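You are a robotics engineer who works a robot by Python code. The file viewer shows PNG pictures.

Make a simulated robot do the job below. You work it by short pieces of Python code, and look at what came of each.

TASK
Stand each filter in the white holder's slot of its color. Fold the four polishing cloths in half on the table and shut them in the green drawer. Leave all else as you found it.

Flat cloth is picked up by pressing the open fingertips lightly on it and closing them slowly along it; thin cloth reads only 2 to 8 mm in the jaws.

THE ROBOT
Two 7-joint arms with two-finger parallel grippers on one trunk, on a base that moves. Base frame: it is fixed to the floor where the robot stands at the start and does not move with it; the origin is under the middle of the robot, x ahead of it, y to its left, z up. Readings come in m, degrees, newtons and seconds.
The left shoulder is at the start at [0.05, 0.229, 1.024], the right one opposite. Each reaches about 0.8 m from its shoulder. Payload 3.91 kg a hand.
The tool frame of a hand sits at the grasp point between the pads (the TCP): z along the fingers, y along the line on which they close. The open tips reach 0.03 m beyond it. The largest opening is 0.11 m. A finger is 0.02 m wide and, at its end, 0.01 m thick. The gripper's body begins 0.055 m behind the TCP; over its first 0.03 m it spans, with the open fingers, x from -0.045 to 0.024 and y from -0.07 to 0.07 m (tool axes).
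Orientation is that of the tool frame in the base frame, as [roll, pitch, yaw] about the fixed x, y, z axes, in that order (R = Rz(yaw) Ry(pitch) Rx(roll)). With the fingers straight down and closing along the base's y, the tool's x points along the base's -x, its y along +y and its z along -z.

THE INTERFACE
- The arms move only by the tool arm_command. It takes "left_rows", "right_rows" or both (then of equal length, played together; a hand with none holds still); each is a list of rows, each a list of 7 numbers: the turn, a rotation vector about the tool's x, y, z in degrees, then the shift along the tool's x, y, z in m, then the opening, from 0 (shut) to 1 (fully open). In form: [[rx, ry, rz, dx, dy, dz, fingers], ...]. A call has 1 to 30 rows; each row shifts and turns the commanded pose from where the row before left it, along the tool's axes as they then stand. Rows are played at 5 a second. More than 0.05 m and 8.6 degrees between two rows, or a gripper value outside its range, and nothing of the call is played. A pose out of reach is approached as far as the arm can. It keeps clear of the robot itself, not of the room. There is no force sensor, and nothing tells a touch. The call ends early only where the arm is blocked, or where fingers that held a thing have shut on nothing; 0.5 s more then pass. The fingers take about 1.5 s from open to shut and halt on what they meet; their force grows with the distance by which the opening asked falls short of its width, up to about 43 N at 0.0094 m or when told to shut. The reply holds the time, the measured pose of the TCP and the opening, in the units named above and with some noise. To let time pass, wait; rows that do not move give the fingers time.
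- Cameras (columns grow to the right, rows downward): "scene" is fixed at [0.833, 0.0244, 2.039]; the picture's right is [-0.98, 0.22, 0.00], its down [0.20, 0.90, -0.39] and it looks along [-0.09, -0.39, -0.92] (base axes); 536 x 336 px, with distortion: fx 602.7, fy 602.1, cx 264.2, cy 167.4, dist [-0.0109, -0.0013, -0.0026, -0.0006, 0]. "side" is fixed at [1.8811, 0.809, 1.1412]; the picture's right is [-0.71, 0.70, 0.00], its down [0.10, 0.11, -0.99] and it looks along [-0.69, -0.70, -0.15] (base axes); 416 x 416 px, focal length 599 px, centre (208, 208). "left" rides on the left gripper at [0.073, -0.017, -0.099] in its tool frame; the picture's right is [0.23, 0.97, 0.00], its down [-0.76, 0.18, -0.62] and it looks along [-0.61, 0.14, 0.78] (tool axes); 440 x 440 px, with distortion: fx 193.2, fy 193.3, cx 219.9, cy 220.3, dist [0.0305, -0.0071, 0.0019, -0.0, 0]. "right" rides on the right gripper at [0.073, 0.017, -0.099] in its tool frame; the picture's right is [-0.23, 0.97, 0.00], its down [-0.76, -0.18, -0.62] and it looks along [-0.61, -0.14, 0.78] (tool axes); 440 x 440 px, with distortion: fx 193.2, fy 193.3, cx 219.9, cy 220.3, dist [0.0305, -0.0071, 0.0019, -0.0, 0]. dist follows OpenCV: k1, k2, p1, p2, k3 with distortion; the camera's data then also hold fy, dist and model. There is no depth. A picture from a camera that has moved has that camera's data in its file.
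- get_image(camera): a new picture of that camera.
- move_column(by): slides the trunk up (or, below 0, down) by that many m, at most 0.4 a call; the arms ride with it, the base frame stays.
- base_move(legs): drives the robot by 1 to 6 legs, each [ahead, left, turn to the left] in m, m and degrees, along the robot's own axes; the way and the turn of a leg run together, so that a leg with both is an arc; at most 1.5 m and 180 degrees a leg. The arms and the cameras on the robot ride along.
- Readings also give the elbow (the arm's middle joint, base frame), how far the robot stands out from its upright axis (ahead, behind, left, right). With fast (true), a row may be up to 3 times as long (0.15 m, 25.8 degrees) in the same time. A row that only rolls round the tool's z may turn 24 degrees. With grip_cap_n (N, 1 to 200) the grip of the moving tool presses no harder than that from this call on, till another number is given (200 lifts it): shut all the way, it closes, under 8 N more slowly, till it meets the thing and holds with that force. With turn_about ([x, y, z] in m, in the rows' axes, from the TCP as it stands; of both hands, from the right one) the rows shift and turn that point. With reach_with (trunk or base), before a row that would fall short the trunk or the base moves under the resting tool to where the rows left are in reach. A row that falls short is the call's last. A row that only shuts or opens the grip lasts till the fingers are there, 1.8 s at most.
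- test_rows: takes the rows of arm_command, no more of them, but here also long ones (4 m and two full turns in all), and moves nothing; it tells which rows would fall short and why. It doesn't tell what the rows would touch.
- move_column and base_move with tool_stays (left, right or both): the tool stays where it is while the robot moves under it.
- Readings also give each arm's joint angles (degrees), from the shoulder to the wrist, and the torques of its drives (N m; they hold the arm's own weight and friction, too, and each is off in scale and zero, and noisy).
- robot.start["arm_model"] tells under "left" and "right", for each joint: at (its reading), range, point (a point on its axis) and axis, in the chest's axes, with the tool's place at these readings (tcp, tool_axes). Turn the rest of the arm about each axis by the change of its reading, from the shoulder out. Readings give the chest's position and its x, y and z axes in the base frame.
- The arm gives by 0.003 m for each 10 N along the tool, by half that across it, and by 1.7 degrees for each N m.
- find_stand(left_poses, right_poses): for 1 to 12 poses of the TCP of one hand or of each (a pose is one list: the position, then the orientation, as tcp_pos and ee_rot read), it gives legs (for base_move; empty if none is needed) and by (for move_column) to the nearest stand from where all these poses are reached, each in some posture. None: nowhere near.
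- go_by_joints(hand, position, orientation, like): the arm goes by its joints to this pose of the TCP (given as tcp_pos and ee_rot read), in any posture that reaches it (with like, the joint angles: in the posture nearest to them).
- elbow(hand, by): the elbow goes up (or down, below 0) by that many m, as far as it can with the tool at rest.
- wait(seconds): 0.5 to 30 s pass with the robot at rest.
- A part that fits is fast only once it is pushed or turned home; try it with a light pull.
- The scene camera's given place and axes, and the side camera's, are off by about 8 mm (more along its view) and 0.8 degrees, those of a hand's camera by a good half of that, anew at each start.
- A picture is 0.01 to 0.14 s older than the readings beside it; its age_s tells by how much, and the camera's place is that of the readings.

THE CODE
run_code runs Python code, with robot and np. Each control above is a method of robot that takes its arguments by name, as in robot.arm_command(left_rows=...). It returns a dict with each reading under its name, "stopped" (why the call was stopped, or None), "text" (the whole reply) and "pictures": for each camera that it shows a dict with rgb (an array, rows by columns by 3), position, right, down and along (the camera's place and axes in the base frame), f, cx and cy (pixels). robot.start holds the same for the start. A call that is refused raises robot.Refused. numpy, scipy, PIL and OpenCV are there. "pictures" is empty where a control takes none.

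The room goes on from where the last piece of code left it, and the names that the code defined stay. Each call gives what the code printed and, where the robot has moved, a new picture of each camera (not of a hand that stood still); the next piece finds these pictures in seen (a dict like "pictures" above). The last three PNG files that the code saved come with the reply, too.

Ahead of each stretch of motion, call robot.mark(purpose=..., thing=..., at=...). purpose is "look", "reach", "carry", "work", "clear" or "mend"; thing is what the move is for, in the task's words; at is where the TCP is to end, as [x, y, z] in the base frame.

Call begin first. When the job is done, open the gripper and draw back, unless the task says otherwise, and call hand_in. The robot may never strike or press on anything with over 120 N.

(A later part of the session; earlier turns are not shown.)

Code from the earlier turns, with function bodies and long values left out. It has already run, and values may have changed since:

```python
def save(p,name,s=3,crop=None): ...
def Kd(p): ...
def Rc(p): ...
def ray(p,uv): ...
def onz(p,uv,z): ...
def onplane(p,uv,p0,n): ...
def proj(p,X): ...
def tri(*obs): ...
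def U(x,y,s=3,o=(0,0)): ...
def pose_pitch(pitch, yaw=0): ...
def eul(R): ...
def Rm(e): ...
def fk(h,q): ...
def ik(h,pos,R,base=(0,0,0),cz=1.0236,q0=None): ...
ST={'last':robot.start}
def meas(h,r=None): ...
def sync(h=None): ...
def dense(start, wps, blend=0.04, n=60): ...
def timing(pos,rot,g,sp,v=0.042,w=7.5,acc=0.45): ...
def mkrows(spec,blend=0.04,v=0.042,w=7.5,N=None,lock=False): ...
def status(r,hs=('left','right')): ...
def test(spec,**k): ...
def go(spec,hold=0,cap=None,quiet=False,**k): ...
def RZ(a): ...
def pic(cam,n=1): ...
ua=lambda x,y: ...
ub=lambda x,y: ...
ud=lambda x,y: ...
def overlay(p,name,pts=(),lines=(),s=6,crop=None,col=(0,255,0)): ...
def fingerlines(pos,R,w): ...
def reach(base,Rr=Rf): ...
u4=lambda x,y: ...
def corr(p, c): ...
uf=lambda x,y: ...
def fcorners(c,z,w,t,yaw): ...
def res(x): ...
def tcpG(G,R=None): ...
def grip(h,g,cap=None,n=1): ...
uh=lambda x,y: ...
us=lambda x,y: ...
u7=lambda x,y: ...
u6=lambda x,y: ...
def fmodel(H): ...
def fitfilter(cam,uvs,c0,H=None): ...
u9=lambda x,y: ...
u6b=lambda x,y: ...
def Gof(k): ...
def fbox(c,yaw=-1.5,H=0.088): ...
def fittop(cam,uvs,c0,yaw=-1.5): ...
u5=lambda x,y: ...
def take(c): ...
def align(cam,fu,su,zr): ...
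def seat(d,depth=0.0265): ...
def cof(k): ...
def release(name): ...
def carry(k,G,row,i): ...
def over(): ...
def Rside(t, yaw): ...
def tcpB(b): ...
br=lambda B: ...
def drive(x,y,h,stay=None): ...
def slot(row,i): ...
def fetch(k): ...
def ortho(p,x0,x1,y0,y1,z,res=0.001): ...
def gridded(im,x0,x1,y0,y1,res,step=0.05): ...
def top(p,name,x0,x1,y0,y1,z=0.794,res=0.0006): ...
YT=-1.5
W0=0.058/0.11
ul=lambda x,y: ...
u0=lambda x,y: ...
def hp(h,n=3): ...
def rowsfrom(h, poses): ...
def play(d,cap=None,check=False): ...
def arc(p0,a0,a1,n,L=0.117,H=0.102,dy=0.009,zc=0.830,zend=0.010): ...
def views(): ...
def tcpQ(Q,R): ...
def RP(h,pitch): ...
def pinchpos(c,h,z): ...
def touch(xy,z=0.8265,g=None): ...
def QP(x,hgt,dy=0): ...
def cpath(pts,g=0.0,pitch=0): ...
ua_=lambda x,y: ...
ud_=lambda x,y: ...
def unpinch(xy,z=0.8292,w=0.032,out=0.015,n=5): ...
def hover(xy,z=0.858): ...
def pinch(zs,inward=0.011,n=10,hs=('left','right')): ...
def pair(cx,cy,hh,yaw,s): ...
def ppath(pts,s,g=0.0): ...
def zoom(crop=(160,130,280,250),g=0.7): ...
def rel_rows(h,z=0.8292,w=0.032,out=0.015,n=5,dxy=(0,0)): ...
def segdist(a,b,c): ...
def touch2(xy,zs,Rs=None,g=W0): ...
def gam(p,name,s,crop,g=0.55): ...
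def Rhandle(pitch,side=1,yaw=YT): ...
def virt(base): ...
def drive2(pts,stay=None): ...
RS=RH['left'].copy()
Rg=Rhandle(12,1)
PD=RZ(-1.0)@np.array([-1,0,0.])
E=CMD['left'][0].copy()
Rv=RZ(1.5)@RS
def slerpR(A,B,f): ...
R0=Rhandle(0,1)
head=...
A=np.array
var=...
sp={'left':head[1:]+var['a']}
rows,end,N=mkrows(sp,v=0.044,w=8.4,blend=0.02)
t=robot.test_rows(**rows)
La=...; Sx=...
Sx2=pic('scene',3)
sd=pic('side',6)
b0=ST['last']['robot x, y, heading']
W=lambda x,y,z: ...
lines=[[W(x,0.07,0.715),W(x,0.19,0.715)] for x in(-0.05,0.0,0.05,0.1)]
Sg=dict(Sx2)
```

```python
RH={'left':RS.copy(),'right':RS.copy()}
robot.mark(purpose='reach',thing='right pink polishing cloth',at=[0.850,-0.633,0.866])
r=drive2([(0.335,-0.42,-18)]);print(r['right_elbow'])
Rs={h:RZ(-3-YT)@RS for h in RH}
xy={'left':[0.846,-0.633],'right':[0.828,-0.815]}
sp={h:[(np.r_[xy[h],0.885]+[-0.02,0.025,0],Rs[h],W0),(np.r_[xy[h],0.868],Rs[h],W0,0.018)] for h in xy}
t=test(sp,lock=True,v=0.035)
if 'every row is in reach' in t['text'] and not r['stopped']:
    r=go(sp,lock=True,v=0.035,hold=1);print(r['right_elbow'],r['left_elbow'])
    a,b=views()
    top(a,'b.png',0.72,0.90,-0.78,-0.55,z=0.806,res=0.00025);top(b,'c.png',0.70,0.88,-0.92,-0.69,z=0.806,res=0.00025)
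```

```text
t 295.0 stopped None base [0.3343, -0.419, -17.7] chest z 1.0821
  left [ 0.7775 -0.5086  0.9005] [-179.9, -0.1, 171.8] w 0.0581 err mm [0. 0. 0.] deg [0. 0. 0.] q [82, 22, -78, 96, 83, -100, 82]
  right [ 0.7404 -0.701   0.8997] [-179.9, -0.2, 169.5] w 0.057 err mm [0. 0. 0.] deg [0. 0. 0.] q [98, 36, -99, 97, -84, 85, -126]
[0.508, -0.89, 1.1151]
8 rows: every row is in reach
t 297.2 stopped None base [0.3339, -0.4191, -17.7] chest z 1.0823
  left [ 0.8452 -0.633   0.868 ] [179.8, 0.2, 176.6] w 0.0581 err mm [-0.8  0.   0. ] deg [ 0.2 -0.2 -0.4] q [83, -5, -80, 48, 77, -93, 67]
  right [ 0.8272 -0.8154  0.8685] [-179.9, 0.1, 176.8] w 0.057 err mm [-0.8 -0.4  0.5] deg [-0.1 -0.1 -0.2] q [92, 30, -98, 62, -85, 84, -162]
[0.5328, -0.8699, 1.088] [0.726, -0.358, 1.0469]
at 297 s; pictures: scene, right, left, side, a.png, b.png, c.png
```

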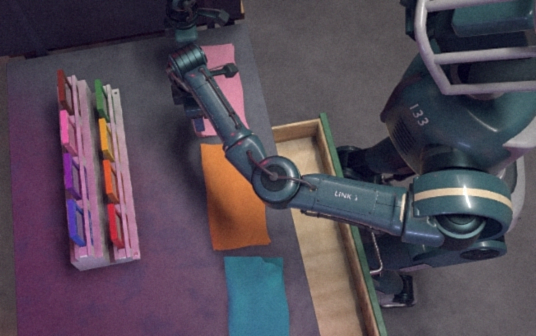

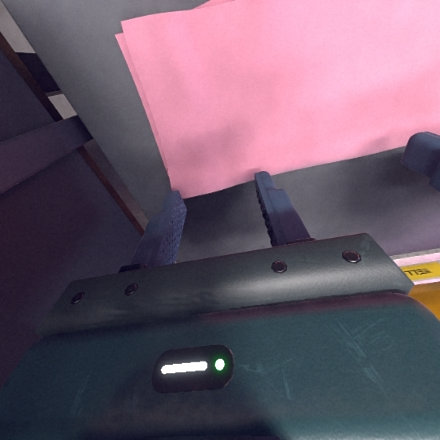

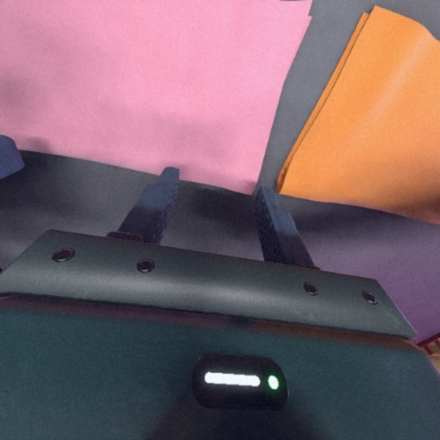

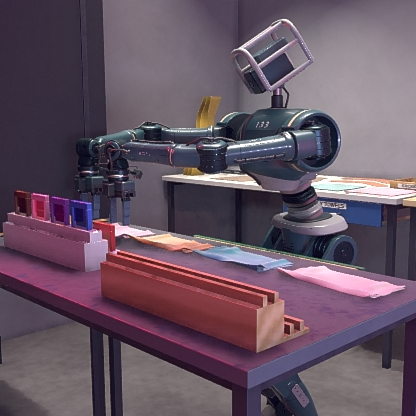

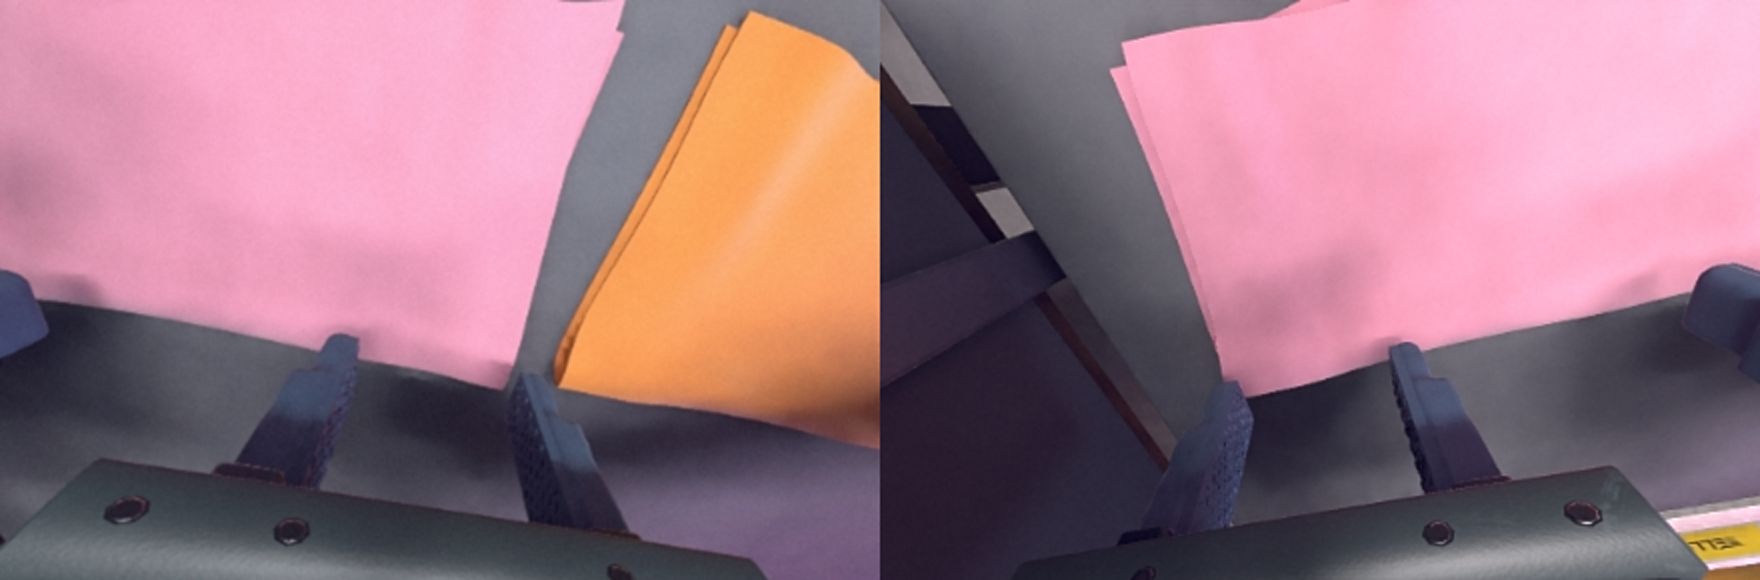

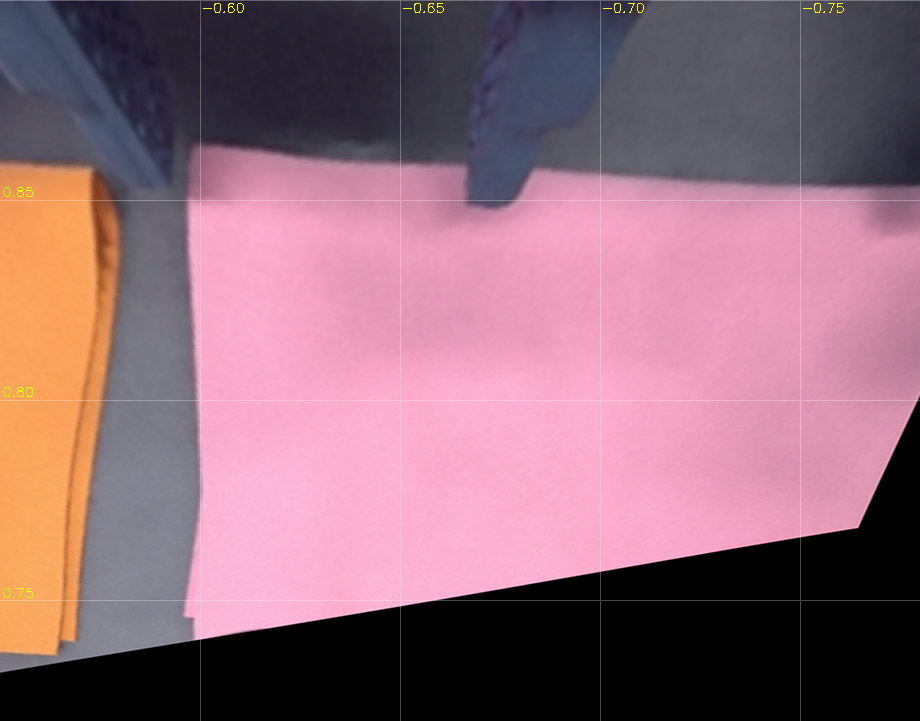

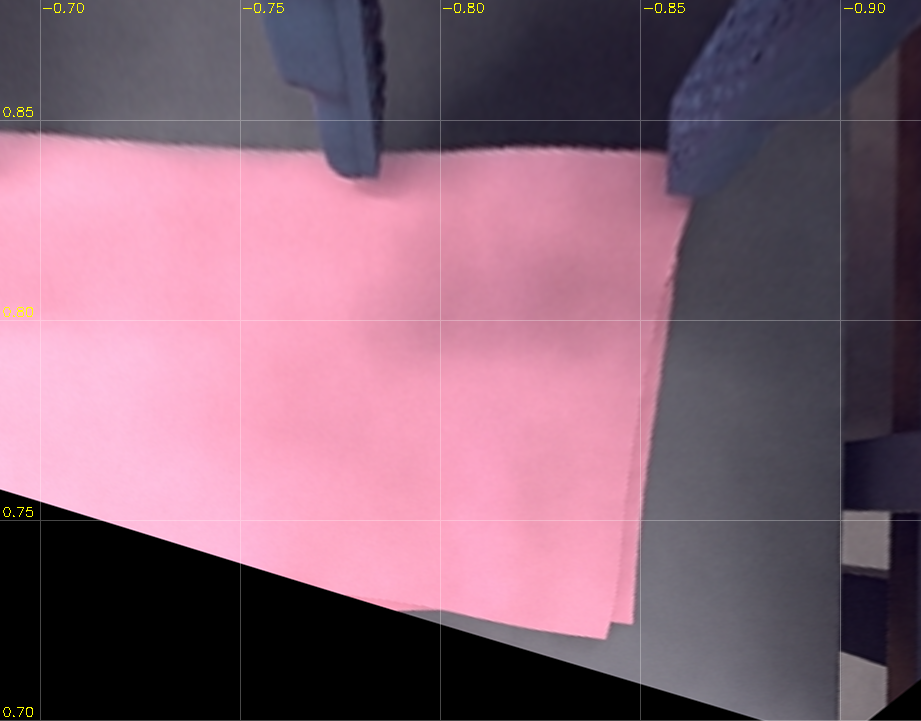

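```python
robot.mark(purpose='reach',thing='right pink polishing cloth',at=[0.848,-0.649,0.83])
xy={'left':[0.8485,-0.637],'right':[0.8305,-0.821]};zs={'left':0.8255,'right':0.8262}
zm=touch2(xy,zs,Rs);print(zm)
zoom(crop=(130,100,310,280),g=0.8)
```

```text
t 298.3 stopped None base [0.3339, -0.4191, -17.7] chest z 1.0825
  left [ 0.8476 -0.6371  0.8304] [179.7, 0.3, 177.1] w 0.0581 err mm [-0.9 -0.1  4.9] deg [ 0.3 -0.3  0.1] q [79, -8, -81, 43, 75, -89, 65]
  right [ 0.8299 -0.8211  0.8297] [-179.6, 0.2, 176.8] w 0.057 err mm [-0.6 -0.1  3.5] deg [-0.4 -0.2 -0.2] q [88, 29, -99, 59, -87, 80, -164]
{'left': np.float64(0.8304), 'right': np.float64(0.8297)}
at 298 s; pictures: scene, right, left, side, a.png
```

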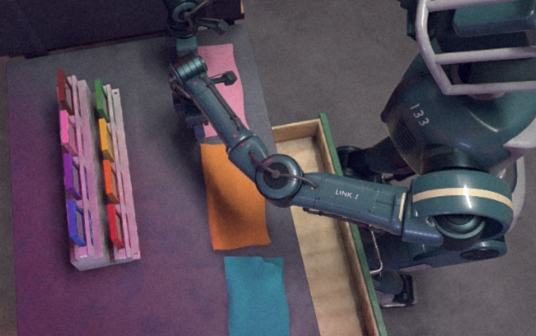

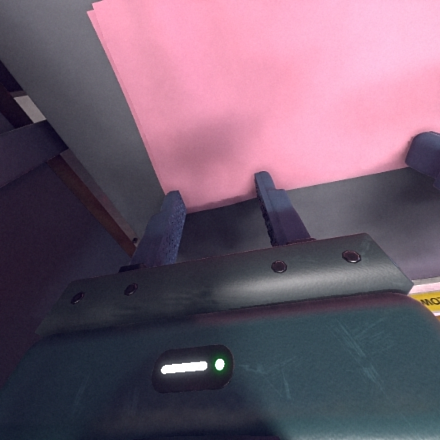

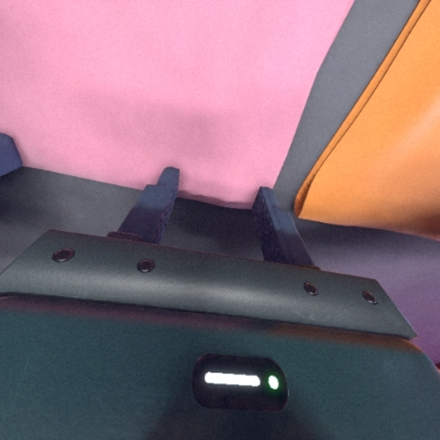

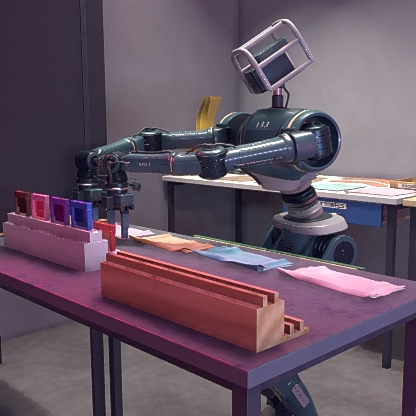

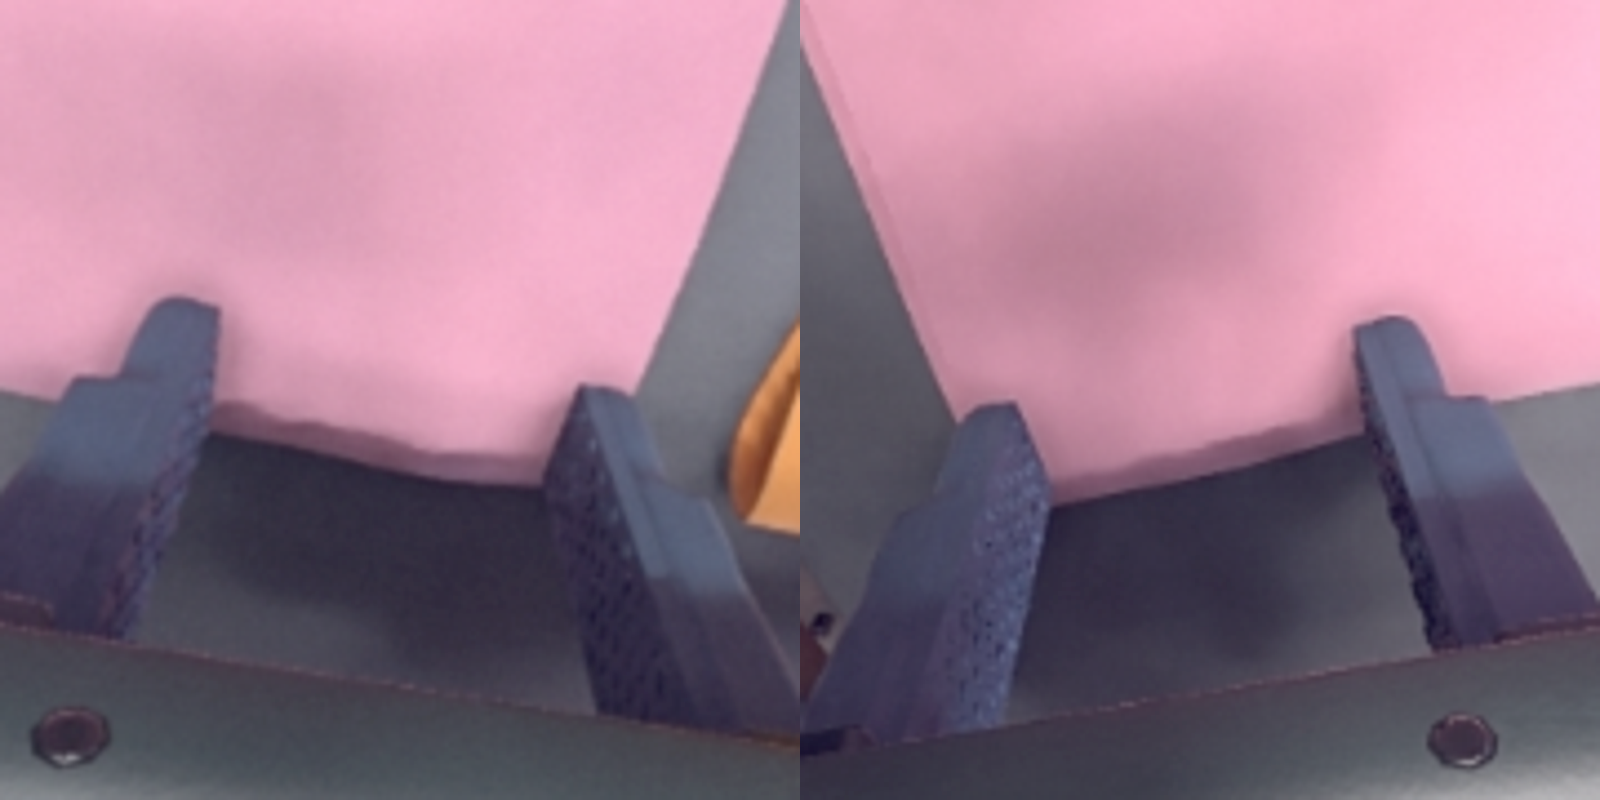

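```python
r=pinch({'left':0.8255,'right':0.8250},inward=0.0125,n=10)
zoom(crop=(130,100,310,280),g=0.8)
a=hp('left');b=hp('right')
top(a,'b.png',0.72,0.90,-0.78,-0.55,z=0.803,res=0.0003);top(b,'c.png',0.70,0.88,-0.92,-0.69,z=0.803,res=0.0003)
```

```text
t 300.8 stopped None base [0.3339, -0.4191, -17.7] chest z 1.0822
  left [ 0.8473 -0.6464  0.8301] [179.6, 0.0, 177.3] w 0.0073 err mm [-0.9  3.1  4.6] deg [ 0.4 -0.   0.3] q [80, -11, -81, 38, 75, -89, 63]
  right [ 0.8311 -0.8125  0.8303] [-179.5, 0.5, 176.7] w 0.0049 err mm [ 0.3 -4.   5.3] deg [-0.5 -0.5 -0.3] q [88, 28, -99, 60, -87, 80, -163]
at 301 s; pictures: scene, right, left, side, a.png, b.png, c.png
```

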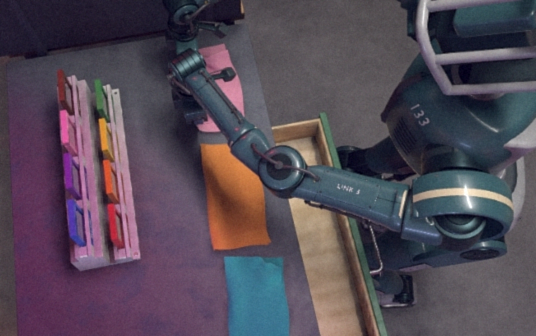

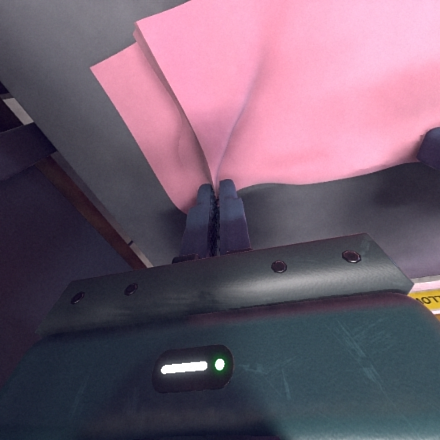

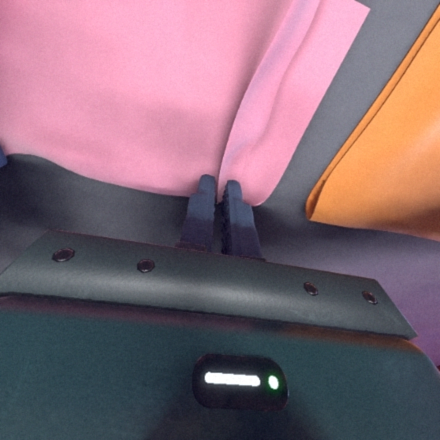

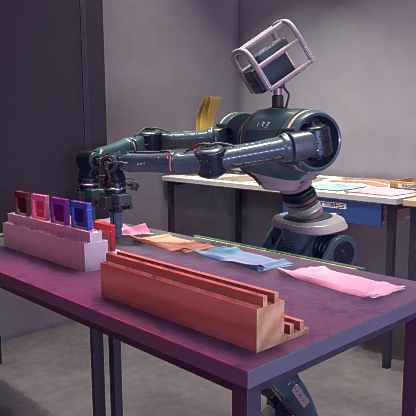

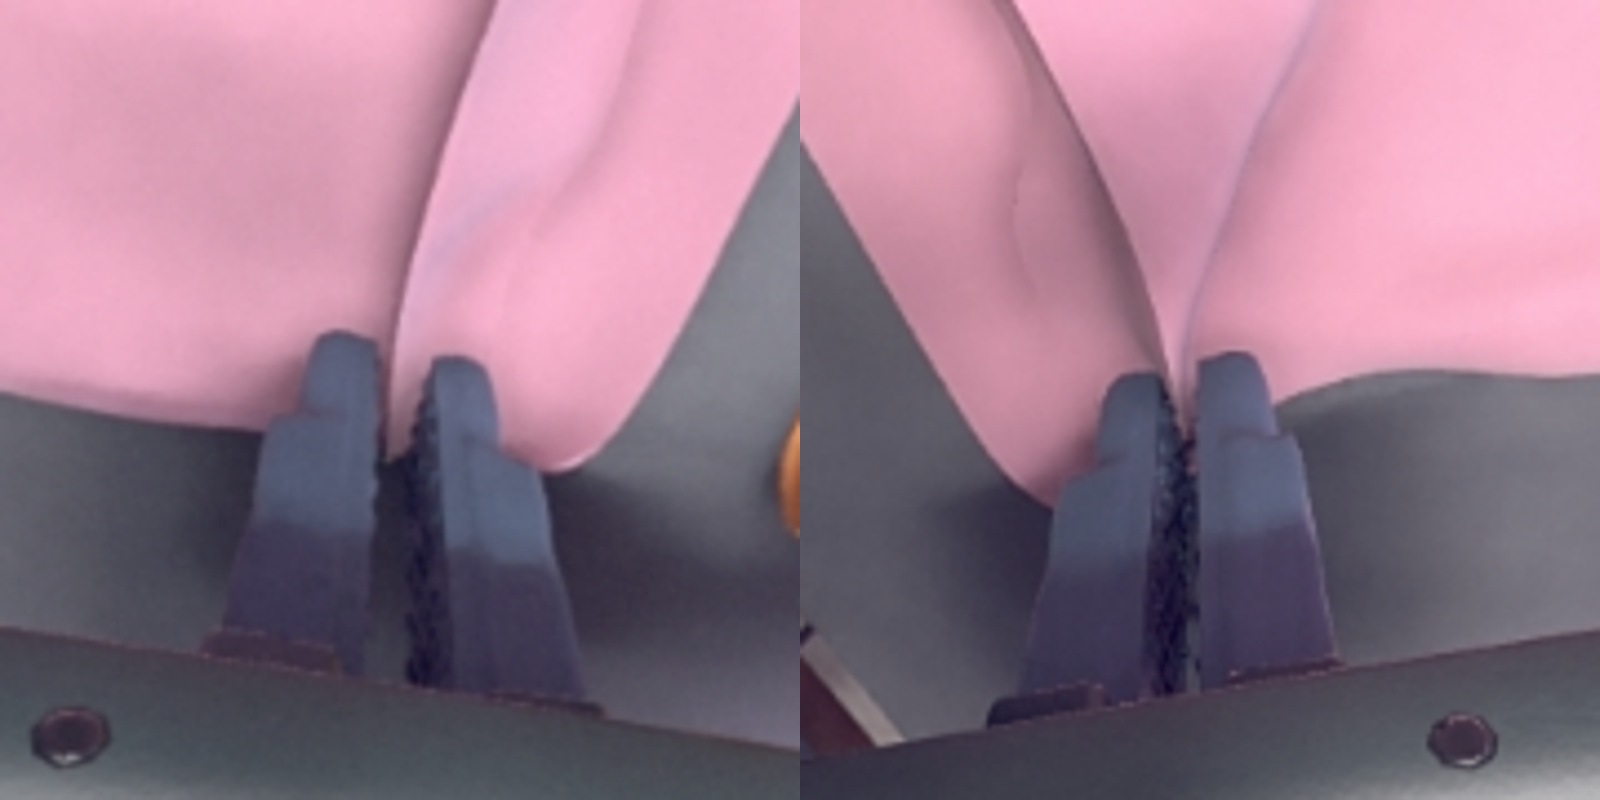

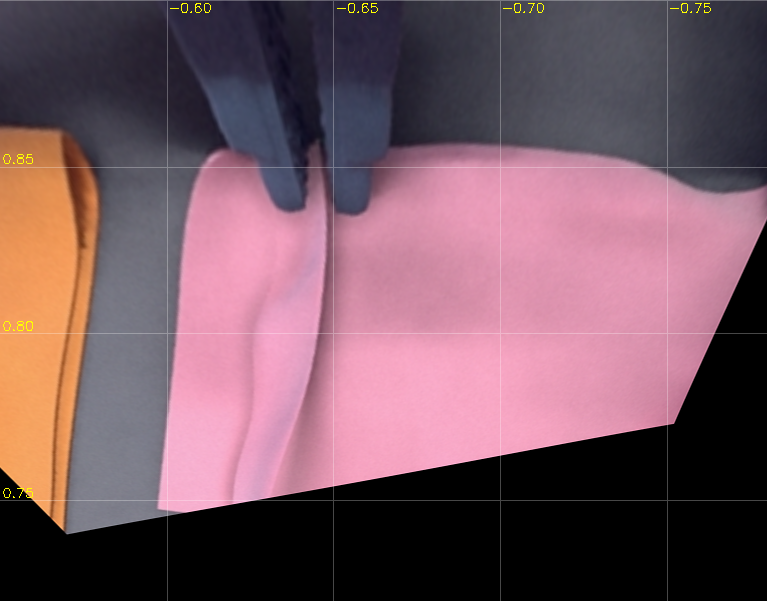

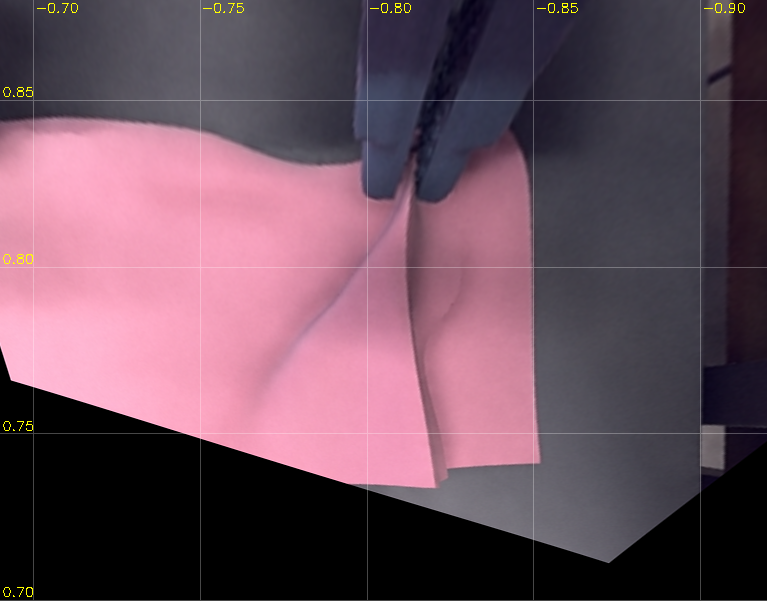

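```python
robot.mark(purpose='carry',thing='right pink polishing cloth',at=[0.62,-0.355,0.72])
def two(pts,s,dyaw=0.0,g=0.0,z0=0.830):
    out={'left':[],'right':[]}
    for q in pts:
        for h,sg in(('left',1),('right',-1)):
            ss=q[5] if len(q)>5 else s
            p=np.array([q[0],q[1],z0+q[2]])+RZ(q[3])@np.array([0,sg*ss/2,0])
            out[h].append((p,RZ(q[3]+dyaw-YT)@RS,g)+((q[4],) if len(q)>4 and q[4] else ()))
    return out
SP=0.1635
sp=two([(0.8392,-0.729,0.004,-6,0.004),(0.834,-0.727,0.04,-6,0.013)],SP,dyaw=3)
r=go(sp,lock=True,blend=0.003)
L,R_=views()
```

```text
t 302.5 stopped None base [0.3339, -0.4191, -17.7] chest z 1.0824
  left [ 0.842  -0.6453  0.8703] [-179.9, -0.2, 177.0] w 0.0021 err mm [-0.5  0.4  0.3] deg [-0.1  0.2  0. ] q [84, -8, -81, 44, 78, -92, 66]
  right [ 0.8253 -0.81    0.8705] [179.9, 0.1, 177.0] w 0.0049 err mm [-0.2 -1.7  0.5] deg [ 0.1 -0.1  0. ] q [92, 30, -98, 64, -86, 84, -162]
at 303 s; pictures: scene, right, left, side, a.png
```

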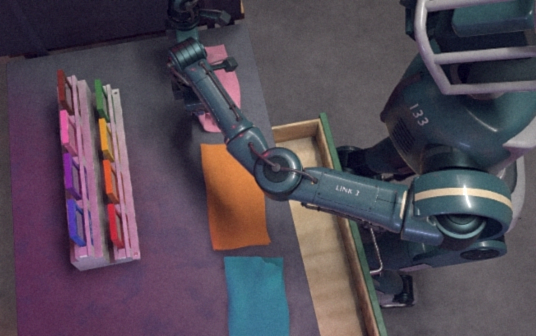

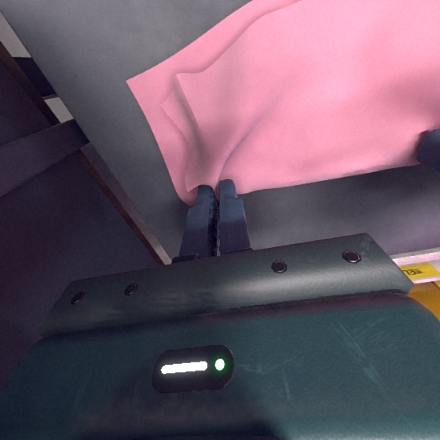

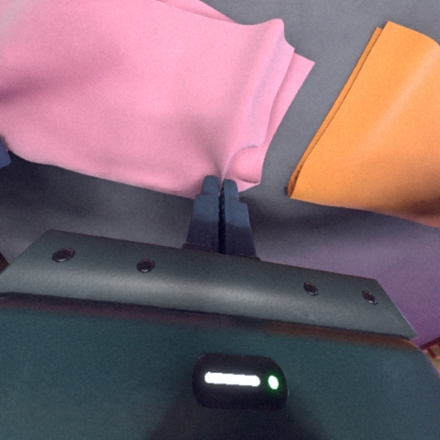

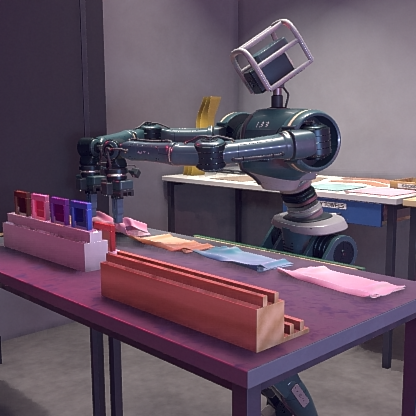

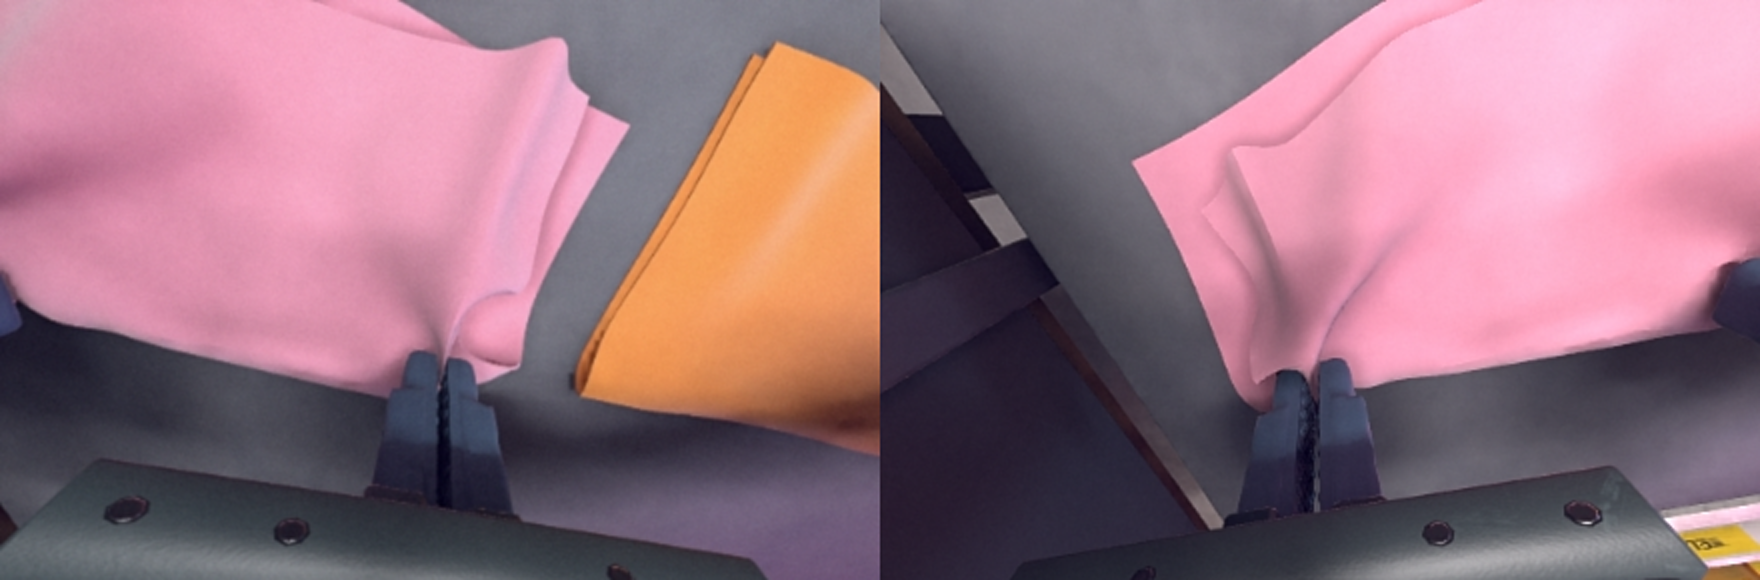

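```python
SP=0.165
sp=two([(0.812,-0.722,0.10,-6,0.022),(0.79,-0.70,0.15,-6,0.025)],SP,dyaw=3)
t=test(sp,lock=True)
if 'every row is in reach' in t['text']:
    r=go(sp,lock=True);print(r['right_elbow'])
    L,R_=views()
    sd=pic('side',5);gam(sd,'b.png',8,(60,140,190,260),0.8)
```

```text
7 rows: every row is in reach
t 304.5 stopped None base [0.3339, -0.4192, -17.7] chest z 1.0819
  left [ 0.798  -0.6174  0.9804] [179.8, 0.0, 177.1] w 0.0021 err mm [-0.6  0.6  0.4] deg [ 0.2 -0.   0.1] q [92, 0, -75, 64, 85, -105, 79]
  right [ 0.781  -0.7829  0.9805] [179.8, 0.2, 176.9] w 0.0049 err mm [-0.4 -0.9  0.5] deg [ 0.2 -0.2 -0.1] q [104, 36, -95, 79, -80, 95, -152]
[0.5008, -0.8911, 1.1408]
at 306 s; pictures: scene, right, left, side, a.png, b.png
```

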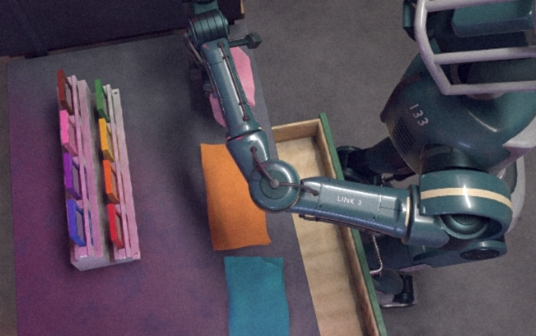

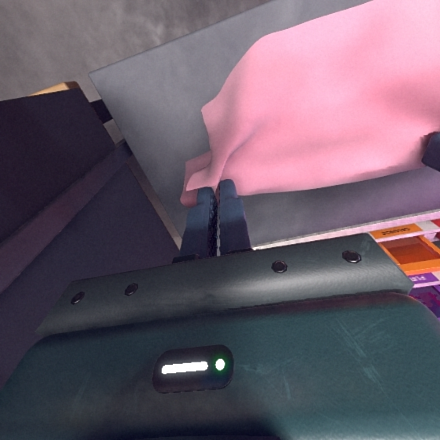

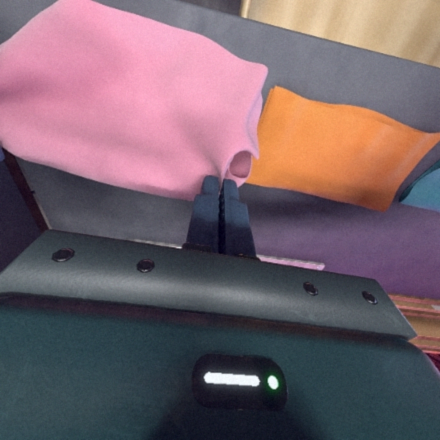

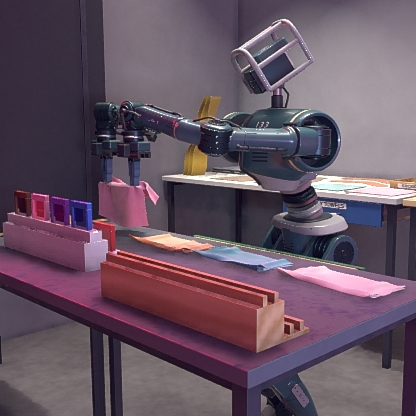

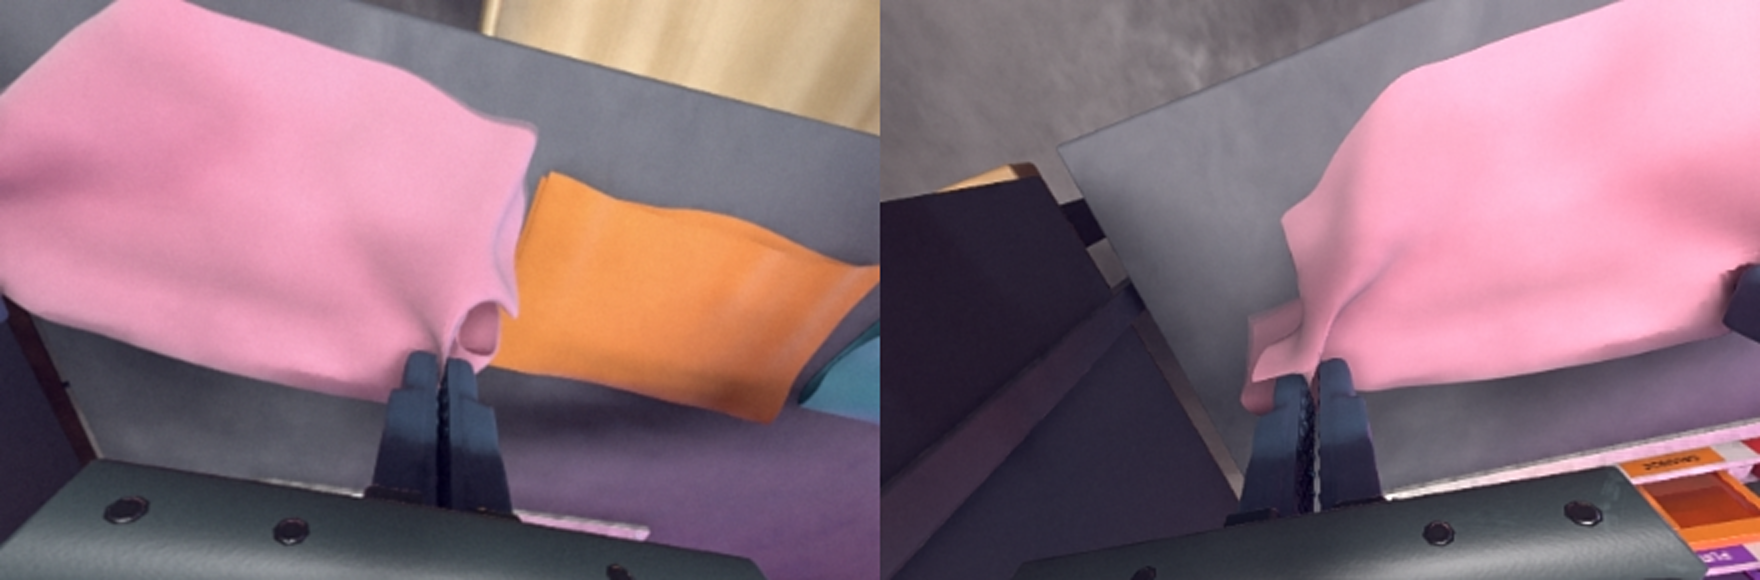

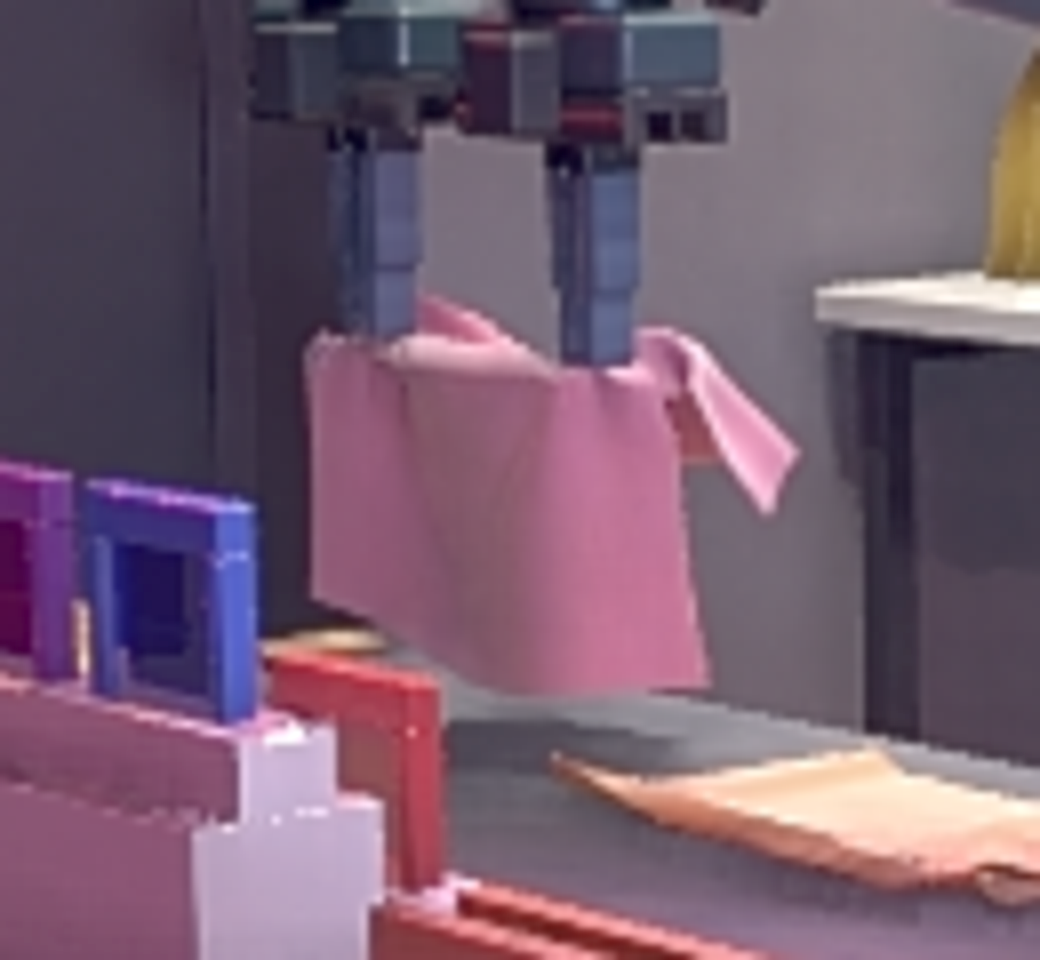

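```python
r=drive2([(0.25,-0.44,0)]);print(r['right_elbow'])
ZF=0.717
def laypath(cy,s,dyaw,zf=ZF,x1=0.628,yaw=-0.8):
    return two([(0.60,cy-0.01,0.245+ZF-zf,yaw+2,0.035),(0.535,cy,0.175,yaw,0.028),(x1-0.118,cy,0.132,yaw,0.018),(x1-0.085,cy,0.103,yaw,0.018),(x1-0.035,cy,0.058,yaw,0.018)],s,dyaw=dyaw,z0=zf)
sp=laypath(-0.44,SP,3)
t=test(sp,lock=True,v=0.035,blend=0.015)
L,R_=views()
```

```text
t 308.2 stopped None base [0.2517, -0.4445, -0.2] chest z 1.0821
  left [ 0.7534 -0.4873  0.9802] [179.9, 0.0, -165.3] w 0.0021 err mm [0. 0. 0.] deg [0. 0. 0.] q [92, 0, -75, 65, 85, -105, 79]
  right [ 0.7879 -0.6503  0.98  ] [-179.7, 0.1, -165.4] w 0.0049 err mm [0. 0. 0.] deg [0. 0. 0.] q [104, 36, -95, 79, -80, 95, -152]
[0.554, -0.8371, 1.1411]
21 rows: every row is in reach
at 309 s; pictures: scene, right, left, side, a.png
```

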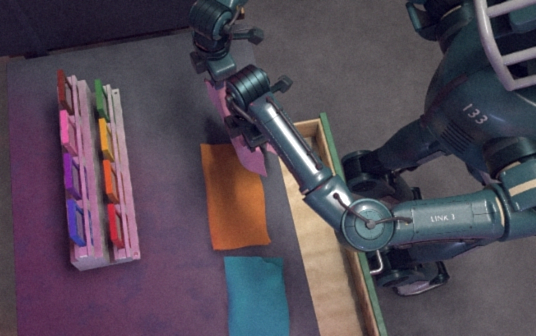

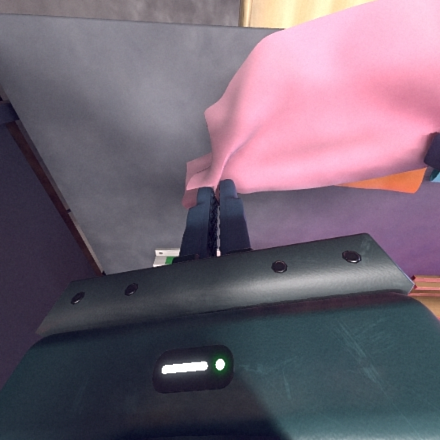

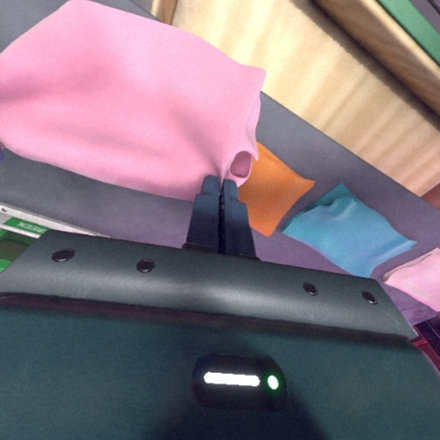

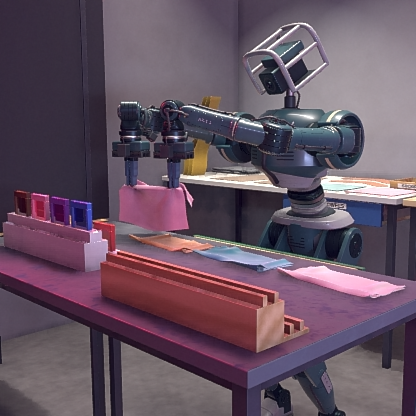

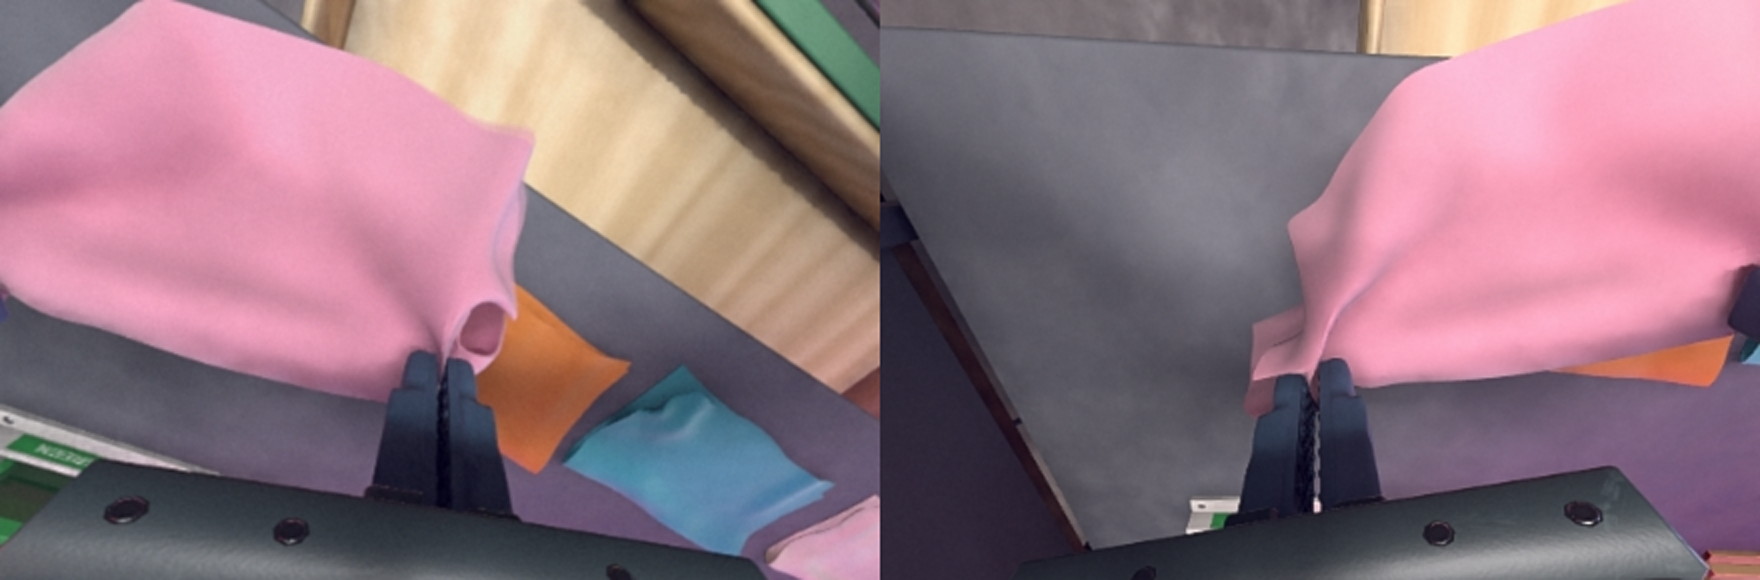

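```python
def laypath(cy,s,dyaw,zf=ZF,x1=0.628,yaw=-0.8):
    return two([(0.615,cy-0.01,0.977-zf,yaw+2,0.035),(0.535,cy,0.178,yaw,0.028),(x1-0.118,cy,0.132,yaw,0.018),(x1-0.085,cy,0.103,yaw,0.018),(x1-0.035,cy,0.058,yaw,0.018)],s,dyaw=dyaw,z0=zf)
sp=laypath(-0.44,SP,3)
r=go(sp,lock=True,v=0.035,blend=0.015)
L,R_=views()
Sx=pic('scene',4);gam(Sx,'b.png',5,(250,100,420,300),0.8)
```

```text
t 314.4 stopped stopped in row 21 (left hand): the arm was blocked; the commanded pose is now the measured one base [0.2517, -0.4445, -0.2] chest z 1.0806
  left [ 0.5966 -0.3587  0.7975] [179.4, -0.1, -178.0] w 0.0021 err mm [ 2.4 -1.2 22.5] deg [ 0.6  0.1 -0.2] q [77, 32, -95, 119, 75, -86, 90]
  right [ 0.5957 -0.5216  0.7975] [179.9, 0.0, -177.8] w 0.0049 err mm [ 3.9  0.9 22.5] deg [ 0.1  0.  -0. ] q [90, 30, -109, 119, -99, 73, -92]
time_s: 314.4
left_tcp_pos: [0.5966, -0.3587, 0.7975]
left_ee_rot: [179.4, -0.1, -178.0]
left_grip_width: 0.0021
left_joint angles: [77.1, 32.5, -94.8, 118.9, 74.9, -85.6, 89.7]
left_joint torques: [7.25, -0.45, 4.44, -0.39, -0.02, 0.32, 0.06]
left_elbow: [0.5662, -0.063, 1.0179]
right_tcp_pos: [0.5957, -0.5216, 0.7975]
right_ee_rot: [179.9, 0.0, -177.8]
right_grip_width: 0.0049
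right_joint angles: [90.4, 29.8, -109.0, 118.9, -99.0, 73.3, -92.1]
right_joint torques: [7.94, -1.07, 3.43, 1.02, 0.41, -0.1, 0.07]
right_elbow: [0.5771, -0.808, 1.0761]
left joints allow a turn about the tool's z of: [260.0, -90.0]
right joints allow a turn about the tool's z of: [270.0, -80.0]
trunk travel left (down, up): [-0.304, 0.199]
robot x, y, heading: [0.2517, -0.4445, -0.2]
stands out: [0.4, 0.3, 0.44, 0.43]
chest position: [0.2494, -0.4409, 1.0806]
chest axes: [[1.0, -0.0035, 0.0008], [0.0035, 1.0, 0.0001], [-0.0008, -0.0001, 1.0]]
stopped in row 21 (left hand): the arm was blocked; the commanded pose is now the measured one
at 315 s; pictures: scene, right, left, side, a.png, b.png
```

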